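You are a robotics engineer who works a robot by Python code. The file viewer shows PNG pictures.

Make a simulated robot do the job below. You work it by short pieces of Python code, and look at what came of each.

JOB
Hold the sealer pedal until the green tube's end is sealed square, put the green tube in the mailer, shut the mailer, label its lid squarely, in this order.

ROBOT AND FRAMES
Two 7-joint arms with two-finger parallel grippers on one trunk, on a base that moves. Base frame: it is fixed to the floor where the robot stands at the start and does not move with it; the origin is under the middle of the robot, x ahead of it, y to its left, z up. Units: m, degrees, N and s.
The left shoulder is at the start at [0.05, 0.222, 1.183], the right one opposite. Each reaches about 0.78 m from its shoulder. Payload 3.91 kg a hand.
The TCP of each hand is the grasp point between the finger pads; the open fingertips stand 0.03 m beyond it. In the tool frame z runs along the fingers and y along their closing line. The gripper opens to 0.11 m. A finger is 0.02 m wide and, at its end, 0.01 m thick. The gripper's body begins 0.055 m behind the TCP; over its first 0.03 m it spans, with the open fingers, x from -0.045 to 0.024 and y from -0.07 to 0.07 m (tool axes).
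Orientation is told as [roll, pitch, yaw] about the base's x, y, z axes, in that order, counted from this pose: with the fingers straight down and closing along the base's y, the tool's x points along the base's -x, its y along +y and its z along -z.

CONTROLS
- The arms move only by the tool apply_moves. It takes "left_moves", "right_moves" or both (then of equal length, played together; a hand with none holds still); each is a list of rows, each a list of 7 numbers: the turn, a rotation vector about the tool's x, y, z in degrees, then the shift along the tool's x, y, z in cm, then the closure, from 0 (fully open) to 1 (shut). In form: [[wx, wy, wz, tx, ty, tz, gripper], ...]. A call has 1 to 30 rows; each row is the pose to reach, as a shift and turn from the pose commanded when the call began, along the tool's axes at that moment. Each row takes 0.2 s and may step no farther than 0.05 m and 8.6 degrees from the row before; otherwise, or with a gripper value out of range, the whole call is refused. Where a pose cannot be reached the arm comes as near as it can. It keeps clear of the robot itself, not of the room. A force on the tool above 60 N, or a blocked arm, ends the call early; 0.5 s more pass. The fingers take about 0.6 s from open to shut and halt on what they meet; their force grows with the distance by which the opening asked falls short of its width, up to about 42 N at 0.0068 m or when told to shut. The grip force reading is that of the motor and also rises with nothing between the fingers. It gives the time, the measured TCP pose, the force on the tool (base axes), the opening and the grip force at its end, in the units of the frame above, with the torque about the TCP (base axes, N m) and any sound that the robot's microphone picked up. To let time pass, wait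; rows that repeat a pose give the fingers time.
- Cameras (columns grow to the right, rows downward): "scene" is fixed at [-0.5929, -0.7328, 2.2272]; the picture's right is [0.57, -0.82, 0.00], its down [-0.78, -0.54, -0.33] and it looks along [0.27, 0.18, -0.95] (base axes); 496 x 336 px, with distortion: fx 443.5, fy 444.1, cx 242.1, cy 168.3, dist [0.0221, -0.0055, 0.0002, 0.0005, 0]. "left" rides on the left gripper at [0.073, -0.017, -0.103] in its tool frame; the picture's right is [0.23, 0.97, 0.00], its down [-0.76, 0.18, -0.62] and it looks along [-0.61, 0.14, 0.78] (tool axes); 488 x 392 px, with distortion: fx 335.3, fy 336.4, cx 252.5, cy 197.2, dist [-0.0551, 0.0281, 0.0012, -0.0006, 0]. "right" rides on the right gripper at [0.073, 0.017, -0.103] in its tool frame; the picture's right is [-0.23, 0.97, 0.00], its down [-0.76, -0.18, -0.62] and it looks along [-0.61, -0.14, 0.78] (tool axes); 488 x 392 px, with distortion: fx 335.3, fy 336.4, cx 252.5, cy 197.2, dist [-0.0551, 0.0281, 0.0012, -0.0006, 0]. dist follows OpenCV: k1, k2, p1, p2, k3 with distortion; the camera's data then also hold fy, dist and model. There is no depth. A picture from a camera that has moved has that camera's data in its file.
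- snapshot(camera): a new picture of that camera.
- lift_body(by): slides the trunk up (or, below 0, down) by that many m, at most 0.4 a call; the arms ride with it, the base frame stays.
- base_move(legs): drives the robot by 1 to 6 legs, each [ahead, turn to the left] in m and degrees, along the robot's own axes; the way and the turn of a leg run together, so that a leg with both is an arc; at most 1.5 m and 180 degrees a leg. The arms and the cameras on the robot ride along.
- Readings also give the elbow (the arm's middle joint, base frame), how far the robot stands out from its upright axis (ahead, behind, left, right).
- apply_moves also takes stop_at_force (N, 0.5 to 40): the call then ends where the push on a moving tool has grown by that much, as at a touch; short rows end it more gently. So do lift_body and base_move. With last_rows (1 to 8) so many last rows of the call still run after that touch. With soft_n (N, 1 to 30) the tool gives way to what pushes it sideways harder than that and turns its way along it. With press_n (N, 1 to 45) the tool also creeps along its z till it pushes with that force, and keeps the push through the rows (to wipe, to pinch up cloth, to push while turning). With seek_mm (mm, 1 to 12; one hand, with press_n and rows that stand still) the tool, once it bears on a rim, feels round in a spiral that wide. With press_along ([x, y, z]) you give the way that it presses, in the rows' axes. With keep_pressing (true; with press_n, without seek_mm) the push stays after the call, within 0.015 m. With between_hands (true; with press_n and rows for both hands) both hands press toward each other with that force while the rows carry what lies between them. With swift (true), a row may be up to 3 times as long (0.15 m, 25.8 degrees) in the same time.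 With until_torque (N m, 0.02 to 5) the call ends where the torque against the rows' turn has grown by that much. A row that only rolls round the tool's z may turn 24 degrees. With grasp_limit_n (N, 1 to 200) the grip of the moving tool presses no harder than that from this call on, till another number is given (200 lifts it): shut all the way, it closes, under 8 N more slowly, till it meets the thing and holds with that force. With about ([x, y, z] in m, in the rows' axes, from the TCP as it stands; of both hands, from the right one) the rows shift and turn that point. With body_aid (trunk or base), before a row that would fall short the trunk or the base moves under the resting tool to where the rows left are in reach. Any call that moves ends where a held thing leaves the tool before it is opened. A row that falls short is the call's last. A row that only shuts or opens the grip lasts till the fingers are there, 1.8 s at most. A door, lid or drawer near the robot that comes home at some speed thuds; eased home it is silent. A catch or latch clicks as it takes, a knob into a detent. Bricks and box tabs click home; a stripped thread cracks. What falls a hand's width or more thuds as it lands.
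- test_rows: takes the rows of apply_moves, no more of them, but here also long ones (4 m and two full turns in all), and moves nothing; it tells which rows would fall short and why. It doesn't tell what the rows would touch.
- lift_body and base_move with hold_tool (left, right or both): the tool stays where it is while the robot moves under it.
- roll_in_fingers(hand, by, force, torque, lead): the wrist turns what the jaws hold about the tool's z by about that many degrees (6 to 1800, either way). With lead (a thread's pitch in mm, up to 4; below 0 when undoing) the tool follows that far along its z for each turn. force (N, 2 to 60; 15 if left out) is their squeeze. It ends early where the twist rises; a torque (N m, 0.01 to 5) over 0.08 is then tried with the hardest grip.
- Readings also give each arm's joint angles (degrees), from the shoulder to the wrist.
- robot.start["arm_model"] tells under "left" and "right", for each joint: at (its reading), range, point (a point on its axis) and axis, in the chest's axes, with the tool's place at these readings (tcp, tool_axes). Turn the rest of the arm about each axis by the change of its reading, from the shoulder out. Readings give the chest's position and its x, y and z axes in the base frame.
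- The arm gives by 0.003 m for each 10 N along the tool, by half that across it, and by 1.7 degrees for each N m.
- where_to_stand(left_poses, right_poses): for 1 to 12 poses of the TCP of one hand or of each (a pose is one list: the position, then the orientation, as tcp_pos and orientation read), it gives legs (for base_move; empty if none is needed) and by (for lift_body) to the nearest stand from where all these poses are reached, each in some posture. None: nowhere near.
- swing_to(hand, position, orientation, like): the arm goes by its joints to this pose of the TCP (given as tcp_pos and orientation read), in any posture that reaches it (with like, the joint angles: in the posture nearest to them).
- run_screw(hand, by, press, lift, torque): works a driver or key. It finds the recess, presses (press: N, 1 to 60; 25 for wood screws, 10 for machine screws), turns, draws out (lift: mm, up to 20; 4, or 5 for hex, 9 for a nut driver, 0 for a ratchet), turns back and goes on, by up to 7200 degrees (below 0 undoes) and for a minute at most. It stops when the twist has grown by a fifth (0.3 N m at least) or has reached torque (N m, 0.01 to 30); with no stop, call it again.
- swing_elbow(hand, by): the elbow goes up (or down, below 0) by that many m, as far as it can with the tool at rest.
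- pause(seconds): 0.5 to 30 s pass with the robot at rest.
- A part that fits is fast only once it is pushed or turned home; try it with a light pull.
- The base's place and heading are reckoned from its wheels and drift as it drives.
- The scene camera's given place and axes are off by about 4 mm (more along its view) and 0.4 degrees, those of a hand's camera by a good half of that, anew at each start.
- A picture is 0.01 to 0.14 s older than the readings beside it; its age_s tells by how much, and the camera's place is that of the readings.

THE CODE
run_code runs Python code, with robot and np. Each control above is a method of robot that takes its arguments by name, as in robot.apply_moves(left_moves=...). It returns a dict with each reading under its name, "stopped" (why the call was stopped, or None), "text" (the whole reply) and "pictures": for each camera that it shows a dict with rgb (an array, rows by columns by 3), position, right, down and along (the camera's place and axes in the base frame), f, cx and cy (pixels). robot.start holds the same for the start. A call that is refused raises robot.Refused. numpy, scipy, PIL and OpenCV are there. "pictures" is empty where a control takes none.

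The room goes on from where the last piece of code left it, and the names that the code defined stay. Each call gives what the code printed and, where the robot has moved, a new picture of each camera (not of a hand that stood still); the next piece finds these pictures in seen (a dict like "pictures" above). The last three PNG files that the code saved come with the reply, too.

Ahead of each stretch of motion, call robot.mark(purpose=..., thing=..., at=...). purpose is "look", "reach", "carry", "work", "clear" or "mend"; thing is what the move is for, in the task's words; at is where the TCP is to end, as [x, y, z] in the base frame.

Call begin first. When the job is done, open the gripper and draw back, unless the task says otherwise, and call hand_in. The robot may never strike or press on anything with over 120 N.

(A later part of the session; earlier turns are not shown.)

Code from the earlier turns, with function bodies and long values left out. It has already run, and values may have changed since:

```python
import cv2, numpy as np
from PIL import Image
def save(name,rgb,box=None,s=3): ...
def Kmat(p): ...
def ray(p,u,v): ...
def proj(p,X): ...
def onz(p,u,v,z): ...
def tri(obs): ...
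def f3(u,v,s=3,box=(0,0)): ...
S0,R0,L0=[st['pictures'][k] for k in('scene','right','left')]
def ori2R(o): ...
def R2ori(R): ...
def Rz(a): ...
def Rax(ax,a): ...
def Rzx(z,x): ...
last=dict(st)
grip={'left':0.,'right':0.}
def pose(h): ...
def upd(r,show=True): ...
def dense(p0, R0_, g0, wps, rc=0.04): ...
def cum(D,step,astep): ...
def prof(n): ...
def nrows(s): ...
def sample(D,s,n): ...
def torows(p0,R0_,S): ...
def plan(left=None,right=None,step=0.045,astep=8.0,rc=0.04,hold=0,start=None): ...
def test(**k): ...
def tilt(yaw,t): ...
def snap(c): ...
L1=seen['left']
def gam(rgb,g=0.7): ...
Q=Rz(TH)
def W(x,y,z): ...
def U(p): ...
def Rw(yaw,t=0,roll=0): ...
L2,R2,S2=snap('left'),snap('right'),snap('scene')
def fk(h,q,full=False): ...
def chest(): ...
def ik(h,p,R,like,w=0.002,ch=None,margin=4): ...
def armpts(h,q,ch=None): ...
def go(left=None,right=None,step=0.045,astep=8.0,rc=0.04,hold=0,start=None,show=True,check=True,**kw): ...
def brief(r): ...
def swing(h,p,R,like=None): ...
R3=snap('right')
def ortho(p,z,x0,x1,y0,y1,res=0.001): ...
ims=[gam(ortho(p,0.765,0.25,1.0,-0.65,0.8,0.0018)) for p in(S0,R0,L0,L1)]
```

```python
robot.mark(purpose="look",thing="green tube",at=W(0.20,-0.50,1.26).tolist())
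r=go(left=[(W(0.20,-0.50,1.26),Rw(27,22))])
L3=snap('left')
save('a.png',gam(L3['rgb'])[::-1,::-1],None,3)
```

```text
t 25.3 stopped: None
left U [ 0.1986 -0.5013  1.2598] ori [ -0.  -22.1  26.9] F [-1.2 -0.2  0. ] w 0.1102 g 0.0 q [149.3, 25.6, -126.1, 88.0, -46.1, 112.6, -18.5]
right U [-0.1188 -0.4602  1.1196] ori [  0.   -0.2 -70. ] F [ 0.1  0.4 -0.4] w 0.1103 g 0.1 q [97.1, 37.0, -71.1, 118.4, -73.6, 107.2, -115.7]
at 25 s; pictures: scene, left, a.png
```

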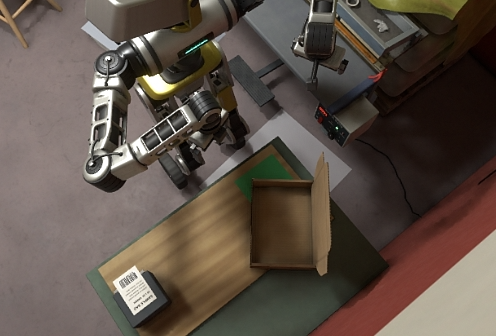

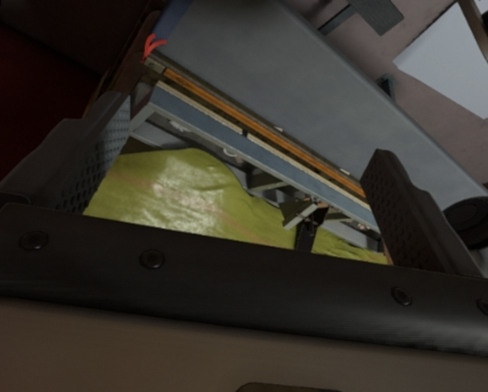

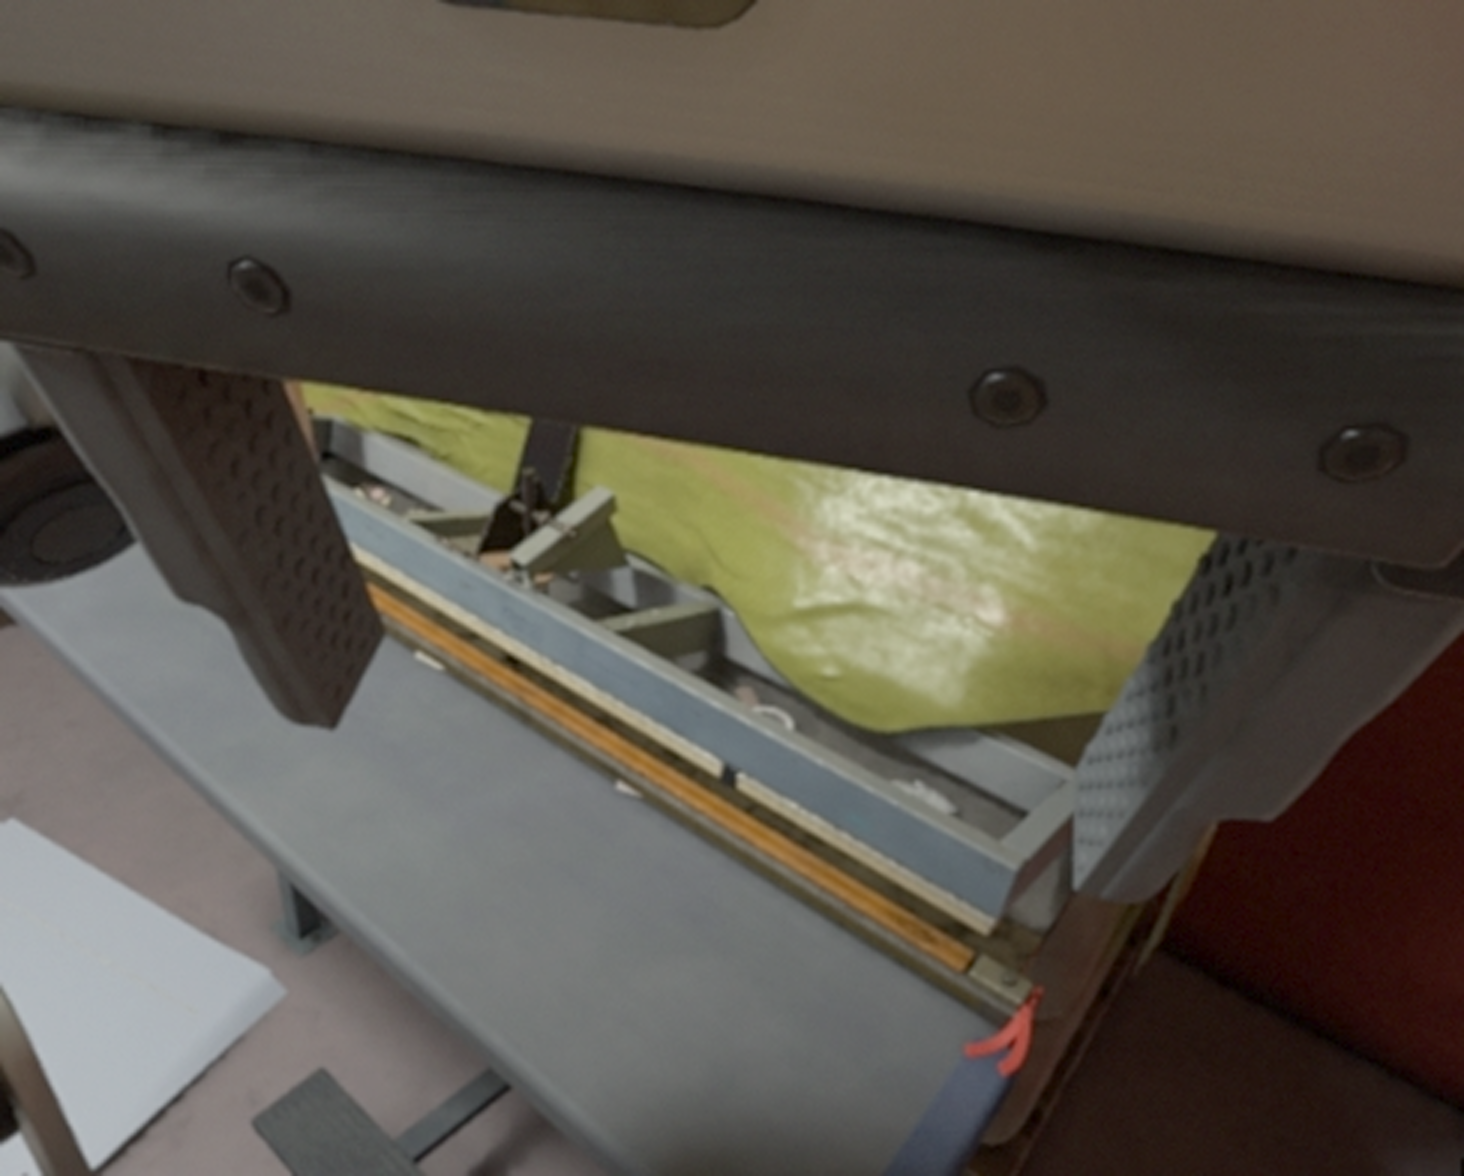

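```python
robot.mark(purpose="look",thing="green tube",at=W(-0.17,-0.48,1.22).tolist())
r=go(right=[(W(-0.17,-0.48,1.22),Rw(-115,18))])
R4=snap('right')
save('a.png',gam(R4['rgb'])[::-1,::-1],None,3)
```

```text
t 27.4 stopped: None
left U [ 0.1987 -0.5014  1.2598] ori [  0.  -22.1  26.8] F [ 0.3 -0.1  0.2] w 0.1102 g 0.0 q [149.3, 25.7, -126.1, 88.1, -46.1, 112.6, -18.6]
right U [-0.1714 -0.4815  1.2196] ori [  -0.2  -17.7 -115. ] F [-0.3  0.   1.1] w 0.1103 g 0.1 q [129.4, 42.9, -89.4, 115.0, -69.6, 104.5, -83.3]
at 27 s; pictures: scene, right, a.png
```

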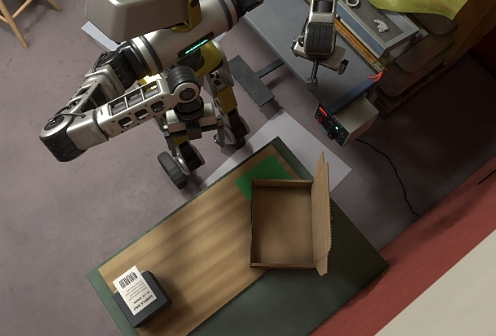

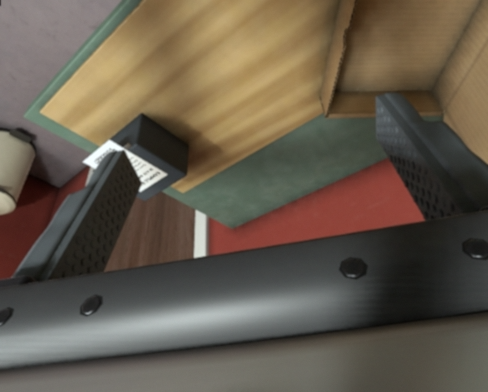

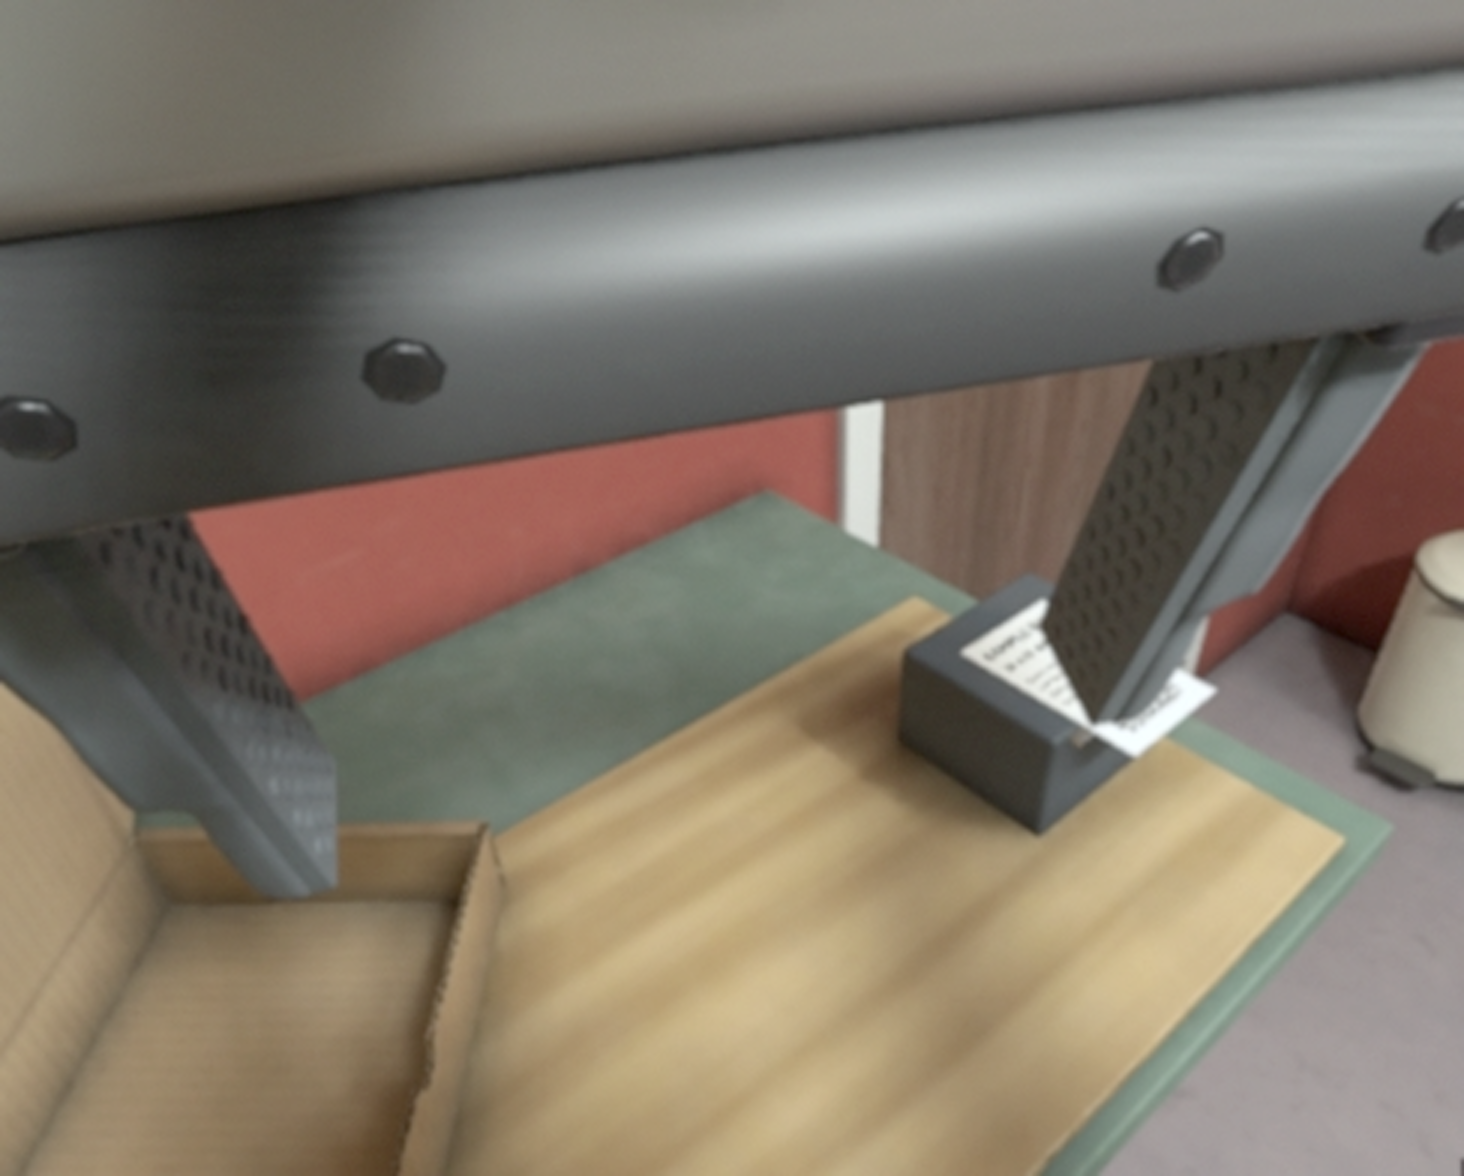

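```python
qr=last['right_joint angles']
for p_,y_,t_ in [((-0.45,-0.42,1.22),-170,38),((-0.55,-0.30,1.22),-175,38),((-0.55,-0.22,1.22),-235,38),((-0.52,-0.15,1.2),-240,38),((-0.5,-0.3,1.22),-238,38)]:
    print(p_,y_,t_,ik('right',W(*p_),Rw(y_,t_),qr))
test(right=[(W(-0.50,-0.40,1.22),Rw(-172,38))])
test(right=[(W(-0.50,-0.40,1.22),Rw(-172,38)),(W(-0.55,-0.25,1.22),Rw(-238,38))])
save('a.png',gam(L1['rgb'],0.6)[::-1,::-1],(0,100,330,290),4)
```

```text
(-0.45, -0.42, 1.22) -170 38 (array([ 166.    ,   64.7413, -143.    ,  115.8967,  -93.2096,  111.    ,  -70.5946]), np.float64(5.643876604328458), np.float64(2.0877613296618733))
(-0.55, -0.3, 1.22) -175 38 (array([ 67.8658, 123.8558, -34.8306, 124.8916, -98.0834, 111.    , -97.4573]), np.float64(0.0015073027524814984), np.float64(0.005220220011969558))
(-0.55, -0.22, 1.22) -235 38 (array([ 166.    ,   52.5492, -143.    ,  140.    ,  -47.3709,  111.    ,   22.3094]), np.float64(26.819885214240756), np.float64(11.10344987767249))
(-0.52, -0.15, 1.2) -240 38 (array([ 166.    ,   53.7698, -143.    ,  140.    ,  -35.6525,  111.    ,   30.5224]), np.float64(26.865854295773733), np.float64(3.711906107313981))
(-0.5, -0.3, 1.22) -238 38 (array([ 160.4026,   65.5055, -143.    ,  114.8173,  -67.8442,  111.    ,    1.7525]), np.float64(19.112914391838746), np.float64(21.80428525712536))
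right hand would fall short: row 6, 7, 8, 9, 10 (row 6: joint 1, 6 at its end (1 is at the shoulder); short by 0.003 m and 0.0 degrees; another posture of the arm reaches the last pose; with body_aid the robot looks for a place from which the rows are in reach)
right hand would fall short: row 6, 7, 8, 9, 10, 11, 12, 13, 14, 15, 16, 17, 18 (row 6: joint 1, 6 at its end (1 is at the shoulder); short by 0.016 m and 3.0 degrees; another posture of the arm reaches the last pose; with body_aid the robot looks for a place from which the rows are in reach)
at 27 s; pictures: scene, a.png
```

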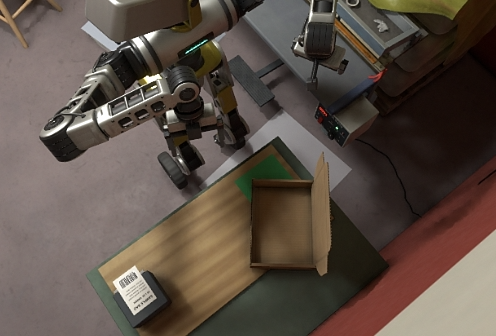

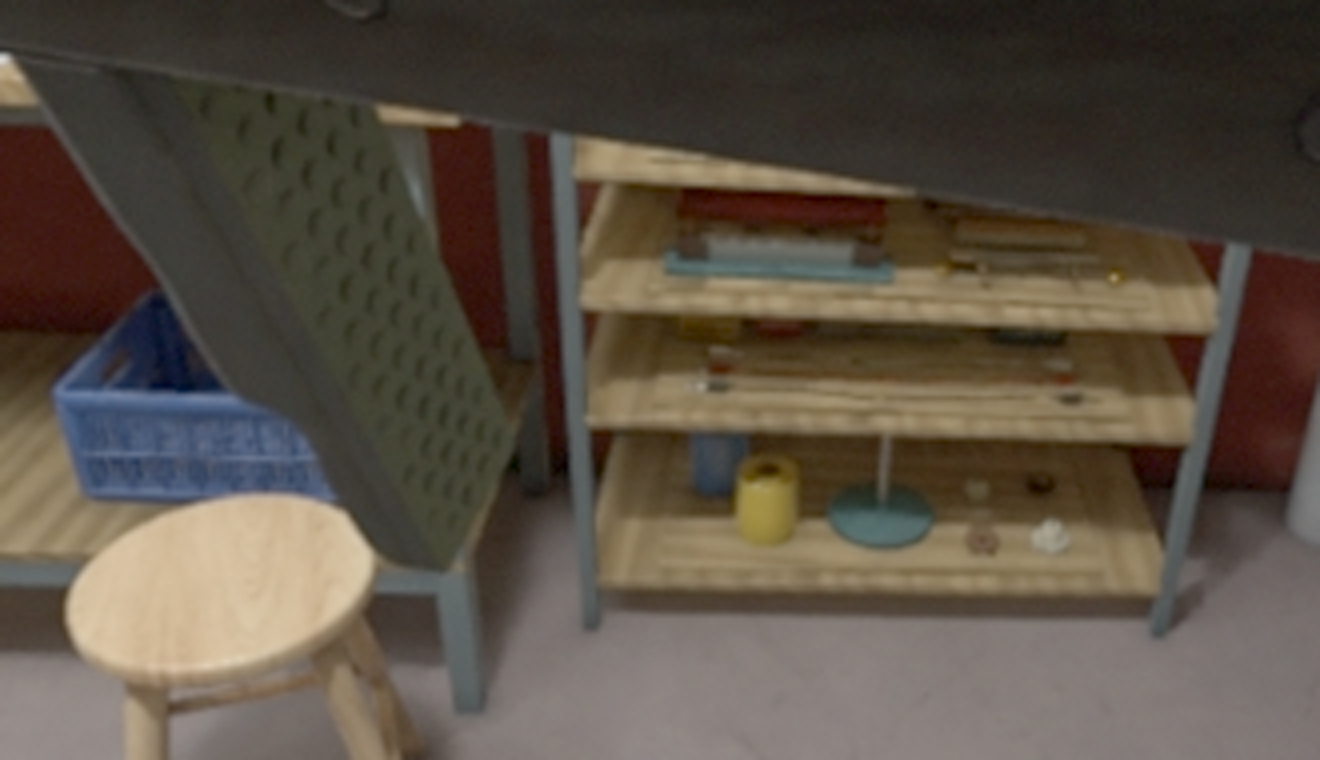

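```python
ims=[gam(ortho(p,0.765,0.3,0.8,-0.55,0.7,0.0013)) for p in(L0,L1,L3)]
Image.fromarray(np.hstack(ims)).save('a.png')
ims=[gam(ortho(p,0.0,-2.5,1.5,-1.3,2.7,0.008)) for p in(S0,L1,R4)]
Image.fromarray(np.hstack(ims)).save('b.png')
for n,p,a in [('stool leg',L1,(1463-112,1175-1065)),('stool leg2',L1,(1463-335,1175-1000)),('bench leg',L1,(1463-350,1175-833)),('bench leg back',L1,(1463-402,1175-672)),('shelf',L1,(1463-443,1175-772)),('corner',R4,(1463-1288,1175-615)),('bin',R4,(1463-1400,1175-780))]:
    print(n,U(onz(p,*f3(*a),0)))
```

```text
stool leg [-0.4084  1.0819 -0.    ]
stool leg2 [-0.1192  1.1887  0.    ]
bench leg [-0.1697  1.5501  0.    ]
bench leg back [-0.159  2.062  0.   ]
shelf [-0.0228  1.7222  0.    ]
corner [-2.0203 -1.0283  0.    ]
bin [-1.7071 -0.6747  0.    ]
at 27 s; pictures: a.png, b.png
```

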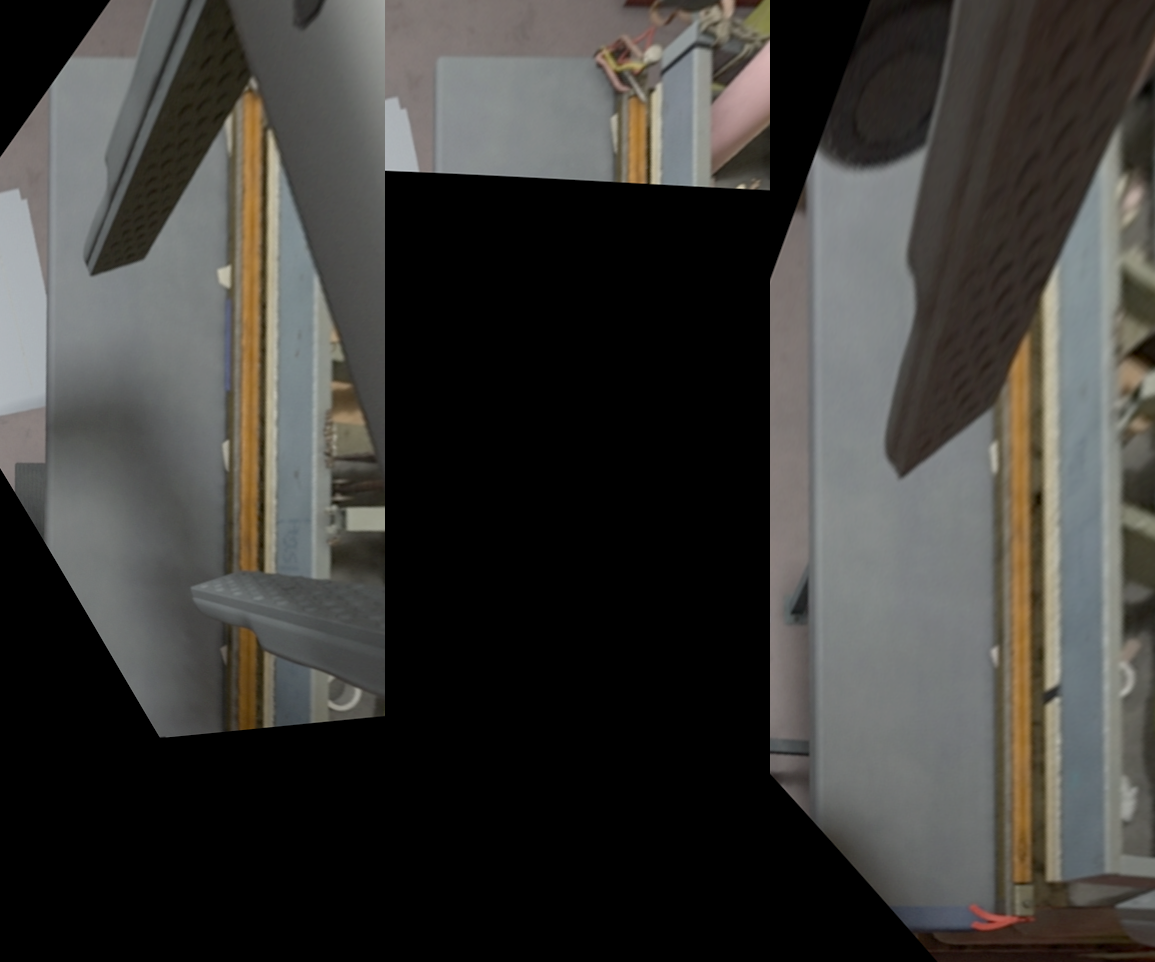

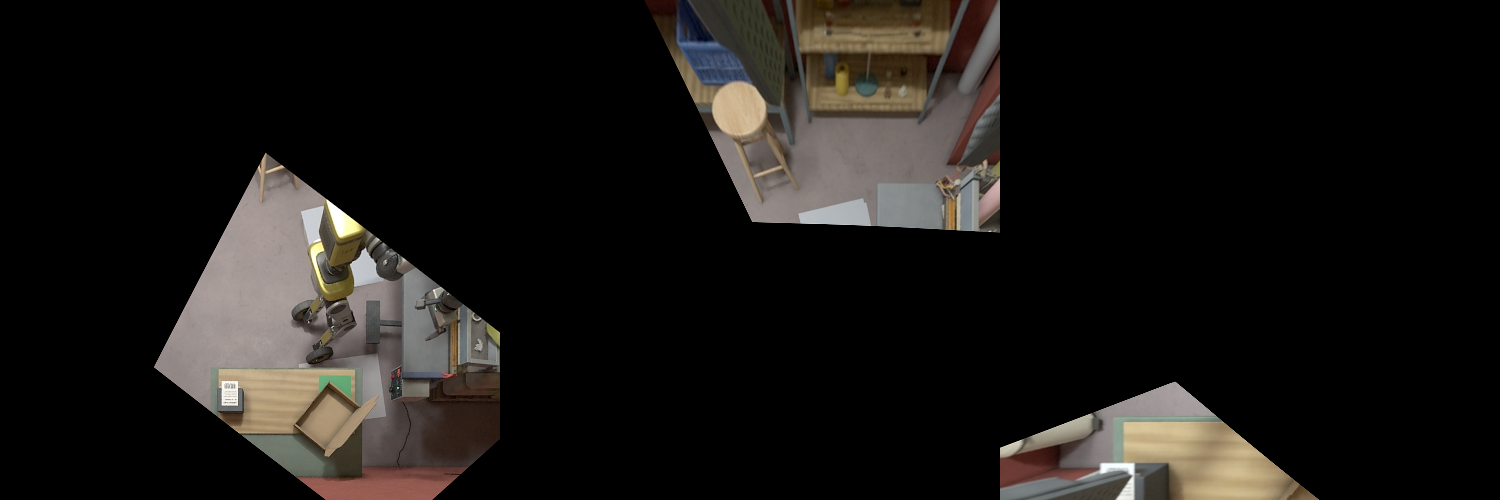

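```python
robot.mark(purpose="reach",thing="green tube",at=W(0.0,-0.50,0.92).tolist())
r=go(right=[(W(-0.03,-0.48,1.02),Rw(-80,8),0.0),(W(-0.01,-0.485,0.925),Rw(-76,10),0.0)])
R5=snap('right')
save('a.png',gam(R5['rgb'])[::-1,::-1],(0,130,488,392),3)
```

```text
t 29.8 stopped: None
left U [ 0.1986 -0.5015  1.2597] ori [  0.  -22.1  26.8] F [ 0.9 -0.   1.2] w 0.1102 g 0.1 q [149.3, 25.6, -126.1, 88.0, -46.1, 112.6, -18.6]
right U [-0.0089 -0.4838  0.9219] ori [  0.1 -10.  -76.2] F [0.1 0.8 0.4] w 0.1103 g 0.0 q [94.3, 16.5, -108.7, 112.7, -103.4, 71.2, -95.0]
at 30 s; pictures: scene, right, a.png
```

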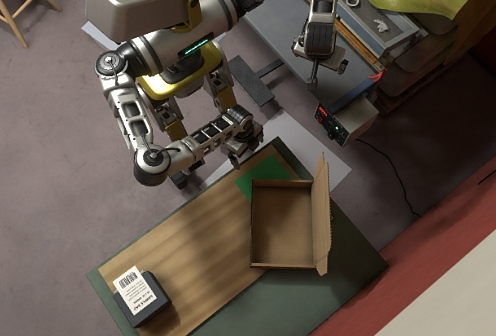

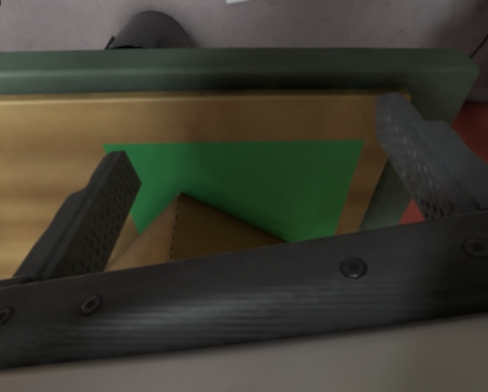

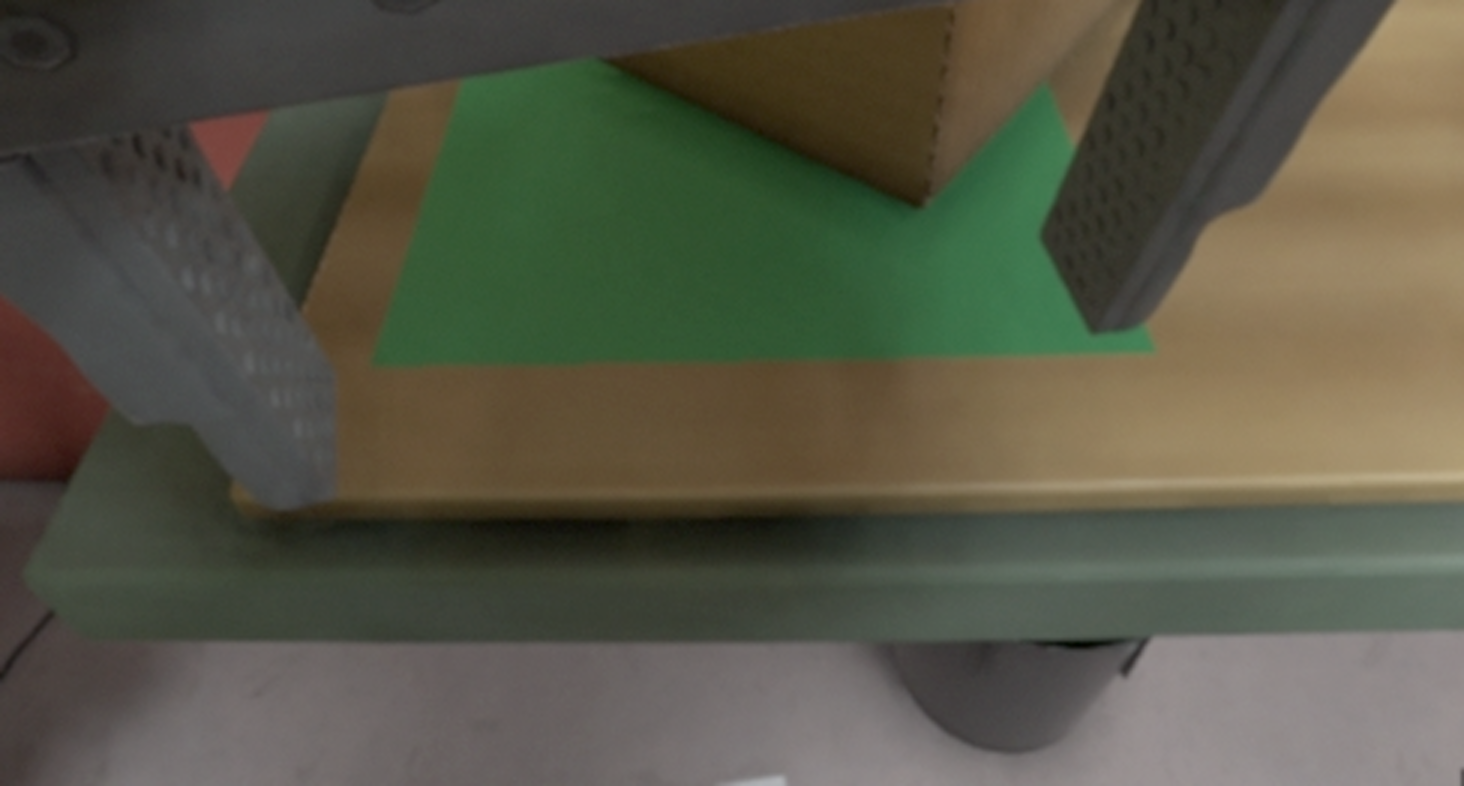

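```python
def ff(u,v): return f3(1463-u,1175-v)   # from flipped 3x picture
def ffc(u,v): return ff(u,v+390)
for n,a,b,c_ in [('green L',(820,463),ffc(373,365),None),('green R',(704,545),ffc(1155,352),ff(667,911)),('mailer corner',None,ffc(921,207),ff(583,796))]:
    ob=[(R5,*b)]+([(S0,*f3(*a))] if a else [])+([(R3,*c_)] if c_ else [])
    X,e=tri(ob);print(n,U(X),e)
robot.mark(purpose="reach",thing="green tube",at=W(0.01,-0.552,0.88).tolist())
r=go(right=[(W(0.01,-0.55,0.90),Rw(-76,0),1.0)],step=0.02,astep=3)
r=go(right=[(W(0.01,-0.55,0.868),Rw(-76,0),1.0)],step=0.003,stop_at_force=3)
```

```text
green L [ 0.0627 -0.5246  0.8457] [0.0007, 0.0007]
green R [-0.0975 -0.5224  0.8487] [0.0006, 0.0008, 0.0012]
mailer corner [-0.0562 -0.5634  0.8521] [0.0004, 0.0004]
t 31.1 stopped: None
left U [ 0.1986 -0.5015  1.2597] ori [ -0.1 -22.1  26.8] F [-0.4 -0.   0.6] w 0.1102 g 0.1 q [149.4, 25.6, -126.1, 88.0, -46.1, 112.6, -18.6]
right U [ 0.0098 -0.5522  0.9011] ori [ -0.1   0.  -75.7] F [-0.3 -0.8 -0.5] w 0.0001 g 32.4 q [89.2, 9.0, -106.2, 85.6, -89.7, 73.8, -118.1]
t 33.7 stopped: stopped in row 11 (right hand): the force on the tool changed by as much as was asked; the commanded pose now lies on the row's line, as far along as the tool got
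left U [ 0.1986 -0.5013  1.2597] ori [  0.  -22.1  26.8] F [ 1.   0.2 -1.2] w 0.1102 g 0.1 q [149.3, 25.6, -126.1, 88.0, -46.1, 112.7, -18.6]
right U [ 0.0104 -0.5493  0.8808] ori [ -0.1  -0.3 -75.6] F [0.3 0.1 0.9] w 0.0001 g 32.9 q [87.0, 8.4, -107.5, 84.6, -91.7, 71.9, -117.8]
   stopped in row 11 (right hand): the force on the tool changed by as much as was asked; the commanded pose now lies on the row's line, as far along as the tool got
at 34 s; pictures: scene, right
```

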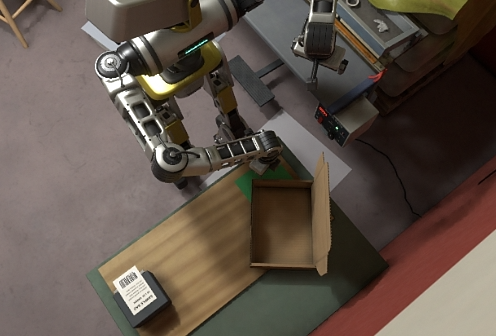

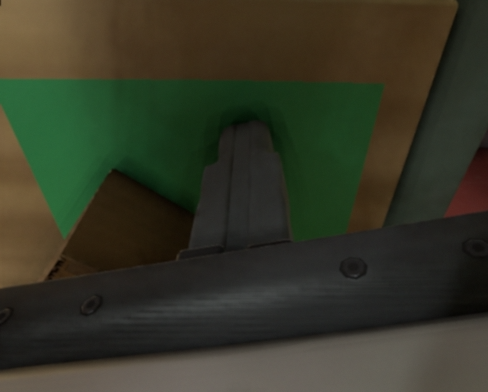

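```python
R6=snap('right')
p,R=pose('right')
robot.mark(purpose="work",thing="green tube",at=(p+W(0,0.015,0)).tolist())
r=go(right=[(p+W(0,0.015,0),R,1.0)],step=0.003,press_n=5)
R7=snap('right')
Image.fromarray(np.hstack([gam(ortho(x,0.85,-0.12,0.1,-0.66,-0.46,0.0004)) for x in(R6,R7)])).save('a.png')
```

```text
t 35.4 stopped: None
left U [ 0.1986 -0.5013  1.2598] ori [ -0.1 -22.1  26.8] F [-0.3 -0.7  0.2] w 0.1102 g 0.0 q [149.3, 25.6, -126.1, 88.0, -46.1, 112.6, -18.6]
right U [ 0.0115 -0.5358  0.8801] ori [ -0.1  -0.6 -75.8] F [ 0.9 -3.   5.6] w 0.0001 g 33.0 q [87.3, 9.2, -107.9, 88.4, -92.9, 71.5, -114.5]
at 35 s; pictures: scene, right, a.png
```

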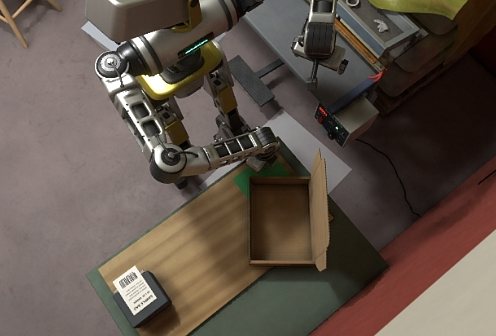

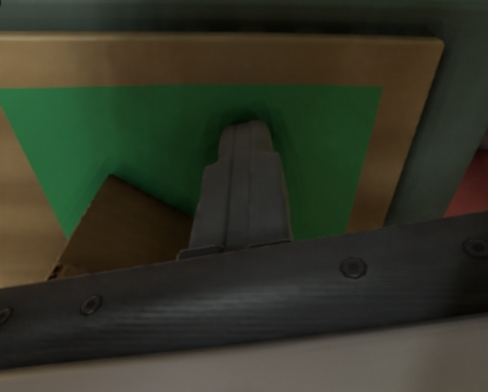

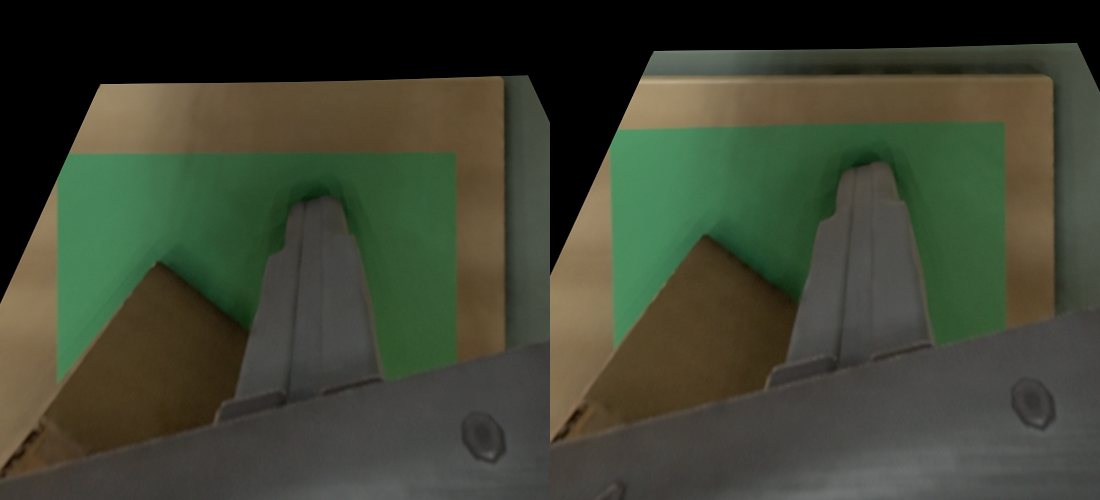

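```python
s7=lambda a:f3(*a,7,(220,130))
for n,ob in [('near front rim',[(R3,*ff(572,718)),(S0,*s7((226,342)))]),('far front rim',[(R3,*ff(996,390)),(S0,*s7((212,958))),(R4,*ff(487,824))]),('far back rim',[(S0,*s7((668,958))),(R4,*ff(137,828))]),('far back floor',[(S0,*s7((648,935))),(R4,*ff(168,905))]),('far front bottom',[(R3,*ff(980,460)),(R4,*ff(506,880))]),('near back rim',[(S0,*s7((655,352))),(L2,*ff(1108,948))])]:
    X,e=tri(ob);print(n,U(X),e)
S3=snap('scene')
Image.fromarray(np.hstack([gam(ortho(x,0.9,-0.3,0.2,-0.95,-0.48,0.0007)) for x in(S0,S3)])).save('a.png')
print(U(onz(R7,111,175,0.851)),U(onz(R6,113,169,0.851)))
```

```text
near front rim [-0.059  -0.5645  0.9106] [0.0011, 0.0011]
far front rim [-0.2246 -0.7732  0.9002] [0.0025, 0.0049, 0.0031]
far back rim [-0.0745 -0.8886  0.906 ] [0.0043, 0.0043]
far back floor [-0.0679 -0.8761  0.8581] [0.0019, 0.0019]
far front bottom [-0.2206 -0.7608  0.8673] [0.0009, 0.0009]
near back rim [ 0.0933 -0.6848  0.9056] [0.0037, 0.0037]
[-0.0574 -0.5537  0.851 ] [-0.0564 -0.564   0.851 ]
at 35 s; pictures: a.png
```

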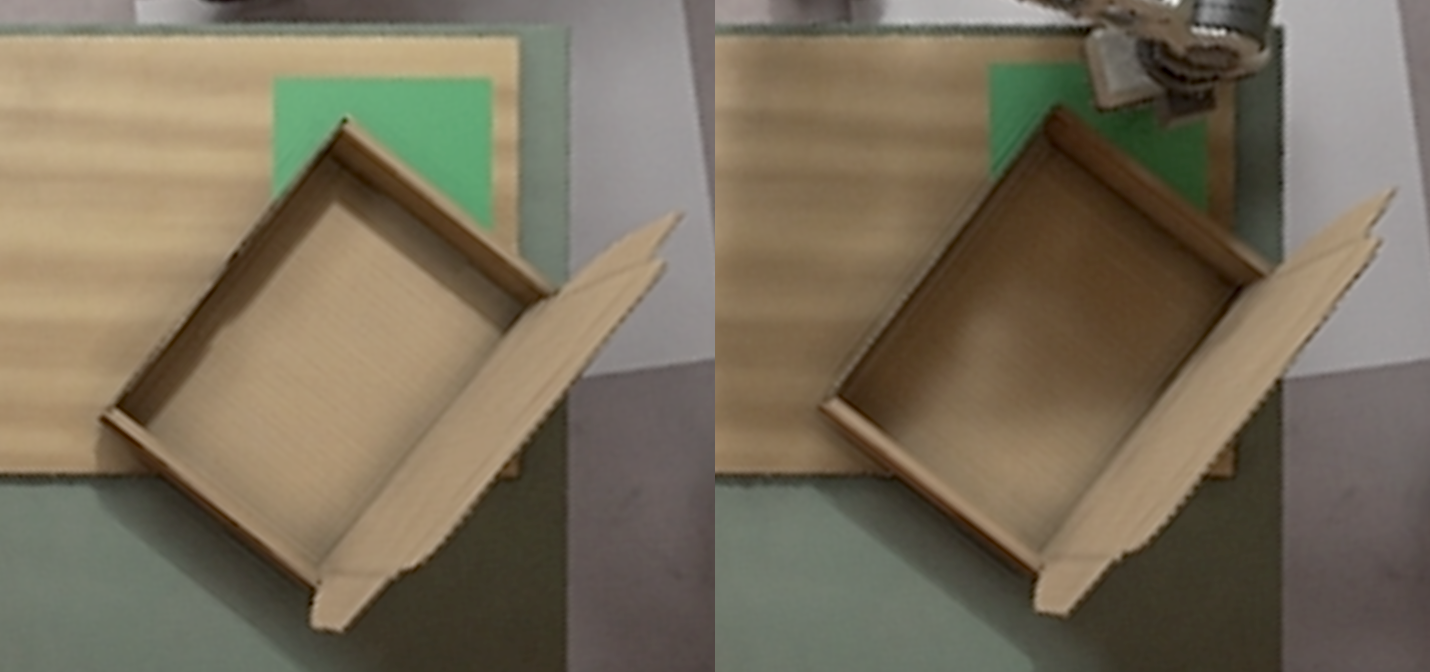

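```python
def gw(w): return 1-w/0.1103
c0=np.array([-0.0574,-0.554]);a=np.radians(231.9);ew=np.array([np.cos(a),np.sin(a)]);ed=np.array([-ew[1],ew[0]]);print(ew,ed)
g=c0+0.185*ew+0.0015*ed;print(g)
p,R=pose('right');u=U(p)
kw=dict(right=[(W(u[0]-0.01,u[1],0.975),Rw(-85),gw(0.02)),(W(-0.12,-0.64,0.98),Rw(-120),gw(0.05)),(W(g[0],g[1],0.965),Rw(-128.1),gw(0.05))],
        left=[(W(0.17,-0.50,1.17),Rw(-70,5),0.2),(W(0.05,-0.545,1.0),Rw(-122),gw(0.058)),(W(0.018,-0.58,0.93),Rw(-128.1),gw(0.058))])
o=plan(**kw);print(len(o['left_moves']))
robot.mark(purpose="reach",thing="mailer",at=W(g[0],g[1],0.905).tolist())
r=go(**kw)
L8,R8=snap('left'),snap('right')
save('a.png',gam(L8['rgb'])[::-1,::-1],(0,110,488,392),3)
save('b.png',gam(R8['rgb'])[::-1,::-1],(0,110,488,392),3)
```

```text
[-0.617  -0.7869] [ 0.7869 -0.617 ]
[-0.1704 -0.7005]
23
t 40.5 stopped: None
left U [ 0.0199 -0.58    0.929 ] ori [   0.     0.2 -127.9] F [ 0.4 -0.3 -0.3] w 0.0581 g 0.0 q [96.9, 13.0, -111.9, 84.7, -80.7, 70.7, -148.5]
right U [-0.1722 -0.6981  0.9631] ori [  -0.4    0.4 -128.4] F [-0.4  0.4 -0.8] w 0.0489 g 0.1 q [92.2, 21.4, -101.9, 56.7, -81.9, 82.2, -107.6]
at 40 s; pictures: scene, right, left, a.png, b.png
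```

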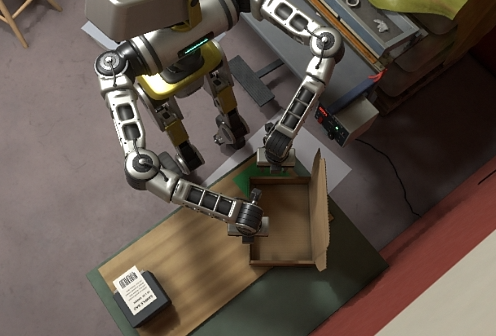

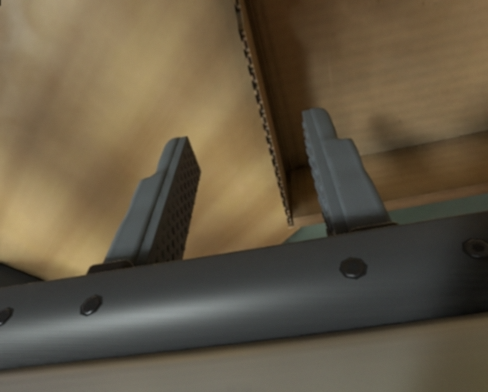

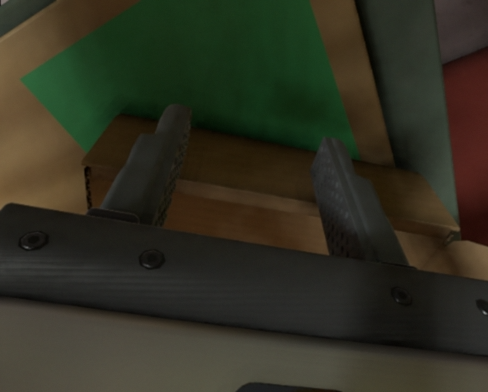

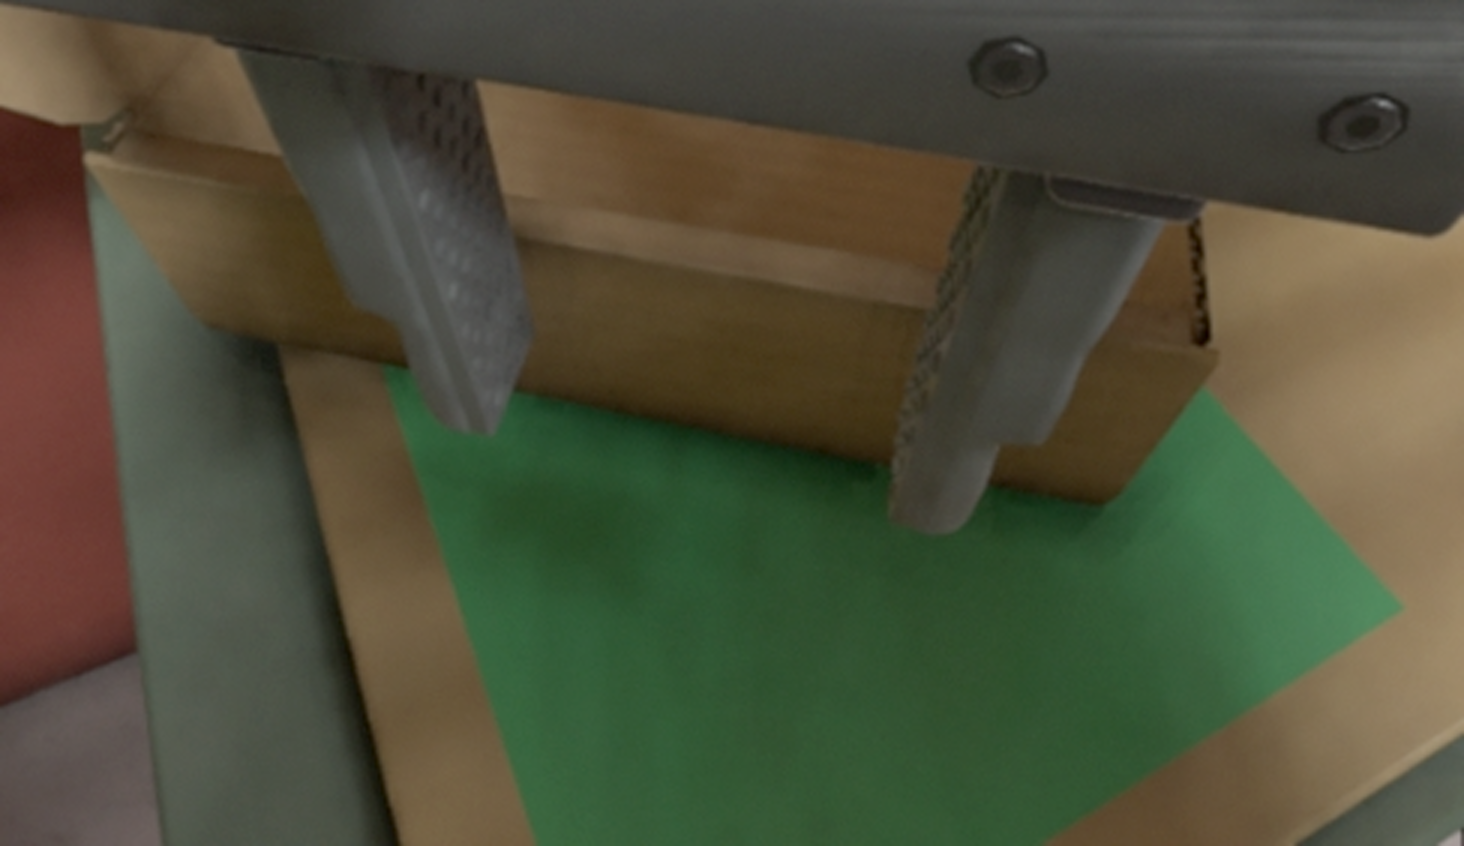

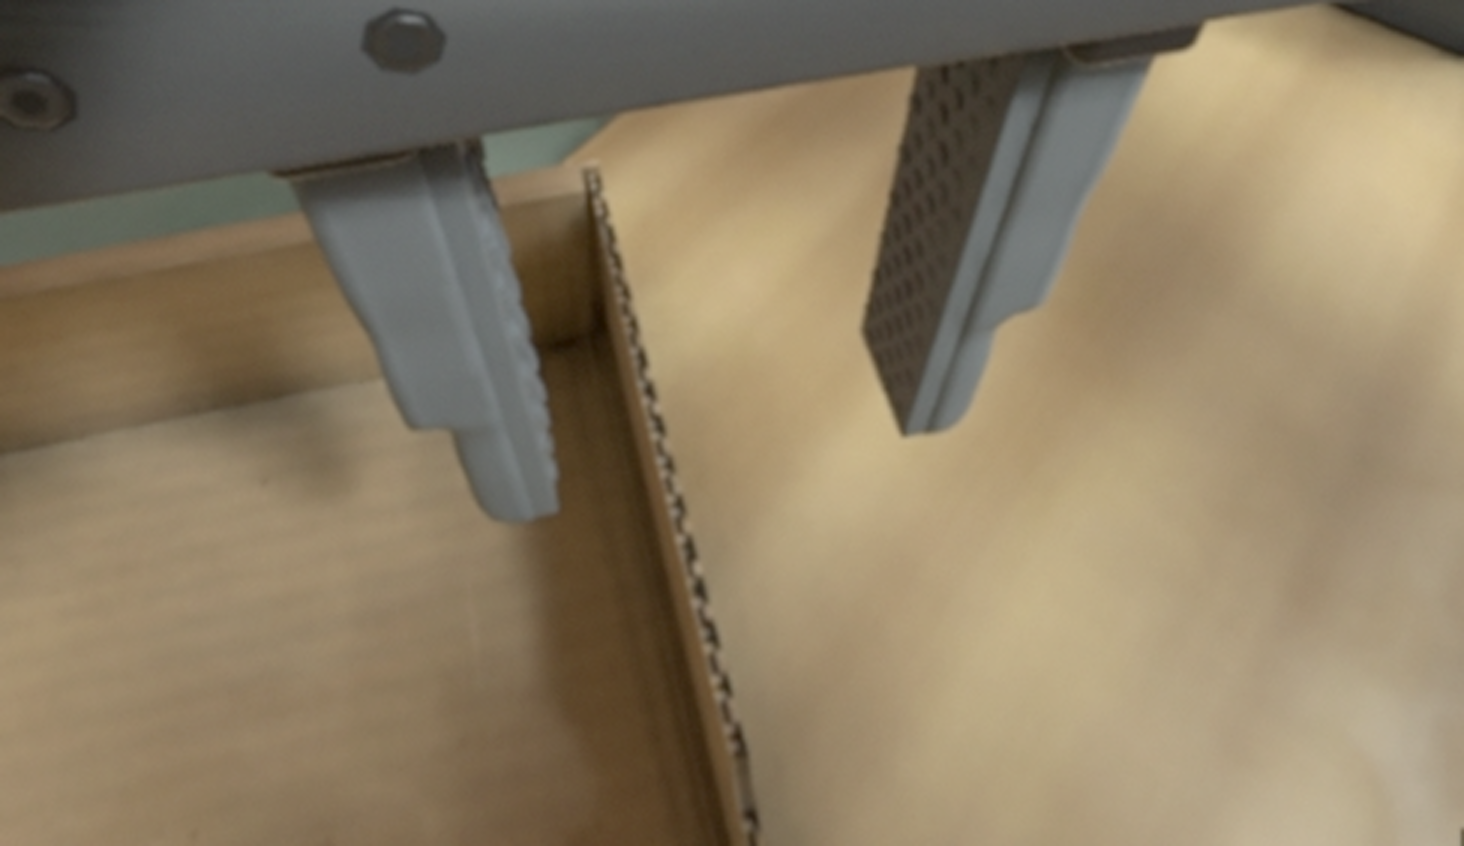

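```python
fc=lambda u,v:ff(u,v+330)
for z in(0.903,0.906):
    A=[U(onz(R8,*fc(*a),z)) for a in[(591,172),(668,465),(752,840)]];print(z,A,[(x[:2]-c0)@ed for x in A],[(x[:2]-c0)@ew for x in A])
B=[U(onz(L8,*fc(*a),0.851)) for a in[(1108,504),(205,325)]];print('bottom',B,[(x[:2]-c0)@ew for x in B],[(x[:2]-c0)@ed for x in B])
for z in(0.903,0.906,0.909):
    B=[U(onz(L8,*fc(*a),z)) for a in[(1218,351),(85,157)]];print('rim',B,[(x[:2]-c0)@ew for x in B],[(x[:2]-c0)@ed for x in B])
print('film',[U(onz(L8,*fc(*a),0.851)) for a in[(1403,607),(1045,843),(537,843),(385,368)]])
```

```text
0.903 [array([-0.2174, -0.7645,  0.903 ]), array([-0.1739, -0.7063,  0.903 ]), array([-0.136 , -0.6593,  0.903 ])] [np.float64(0.003955946233136244), np.float64(0.002326121666410233), np.float64(0.003173010537285336)] [np.float64(0.2643374343973076), np.float64(0.19176124925463287), np.float64(0.13138208890055295)]
0.906 [array([-0.2155, -0.7624,  0.906 ]), array([-0.1728, -0.7053,  0.906 ]), array([-0.1356, -0.6592,  0.906 ])] [np.float64(0.004174452318859037), np.float64(0.0025745877625506985), np.float64(0.003405908823299365)] [np.float64(0.2615422605758789), np.float64(0.19030019648362106), np.float64(0.13103094716546168)]
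bottom [array([-0.0565, -0.552 ,  0.851 ]), array([ 0.0966, -0.6677,  0.851 ])] [np.float64(-0.002114055426074138), np.float64(-0.005529628338591121)] [np.float64(-0.0005727250321323855), np.float64(0.19132872094311618)]
rim [array([-0.0578, -0.5531,  0.903 ]), array([ 0.0979, -0.6693,  0.903 ])] [np.float64(-0.00046020822433844743), np.float64(-0.00512571901039854)] [np.float64(-0.000857923986638315), np.float64(0.19334598694525465)]
rim [array([-0.0553, -0.5521,  0.906 ]), array([ 0.0968, -0.6656,  0.906 ])] [np.float64(-0.002757321553912935), np.float64(-0.007314247915161837)] [np.float64(0.0004903527650309594), np.float64(0.19017438989711247)]
rim [array([-0.0528, -0.5512,  0.909 ]), array([ 0.0956, -0.6619,  0.909 ])] [np.float64(-0.00505443488348761), np.float64(-0.009502776819924988)] [np.float64(0.0018386295167001129), np.float64(0.18700279284897048)]
film [array([-0.0931, -0.5125,  0.851 ]), array([-0.0108, -0.5096,  0.851 ]), array([ 0.0625, -0.5435,  0.851 ]), array([ 0.0629, -0.6405,  0.851 ])]
at 40 s; pictures: none, as the robot has not moved
```

```python
g=c0+0.185*ew+0.003*ed
robot.mark(purpose="reach",thing="mailer",at=W(g[0],g[1],0.905).tolist())
o=plan(right=[(W(g[0],g[1],0.905),Rw(-127.7),gw(0.03))],left=[(W(0.018,-0.583,0.885),Rw(-128),gw(0.058))],step=0.02)
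for k in range(3):
    o['right_moves'].append(o['right_moves'][-1][:6]+[1.0]);o['left_moves'].append(o['left_moves'][-1])
r=upd(robot.apply_moves(**o,grasp_limit_n=25),False);grip['right']=1.0;grip['left']=gw(0.058);brief(r)
p,R=pose('left')
robot.mark(purpose="work",thing="green tube",at=W(0.018,-0.493,0.88).tolist())
o=plan(left=[(p+W(0,0.05,0),R,None)],step=0.008)
o['left_moves']=[[0,0,0,0,0,0.3,grip['left']],[0,0,0,0,0,0.45,grip['left']],[0,0,0,0,0,0.5,grip['left']]]+[x[:5]+[0.5,x[6]] for x in o['left_moves']]
r=upd(robot.apply_moves(**o,press_n=6),False);brief(r)
L9=snap('left')
save('a.png',gam(L9['rgb'])[::-1,::-1],(0,110,488,392),3)
```

```text
t 43.1 stopped: None
left U [ 0.017  -0.581   0.8834] ori [  -0.1   -0.2 -128.3] F [0.1 0.9 0.6] w 0.0581 g 0.2 q [91.8, 11.2, -114.0, 81.4, -84.3, 66.7, -149.2]
right U [-0.1699 -0.7013  0.9039] ori [   0.    -0.2 -127.6] F [ 0.2  0.2 -0.3] w 0.0026 g 25.3 q [86.0, 18.9, -103.0, 52.3, -84.3, 76.3, -109.9]
t 45.8 stopped: None
left U [ 0.0156 -0.5336  0.8793] ori [  -0.1   -0.5 -128.4] F [-0.1 -2.1  6.6] w 0.0581 g 0.1 q [93.0, 13.4, -115.5, 93.7, -88.8, 64.7, -138.4]
right U [-0.1699 -0.7012  0.904 ] ori [   0.    -0.2 -127.6] F [0.5 0.2 0.1] w 0.0026 g 25.6 q [86.0, 18.9, -103.0, 52.2, -84.2, 76.3, -110.0]
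at 46 s; pictures: scene, right, left, a.png
```

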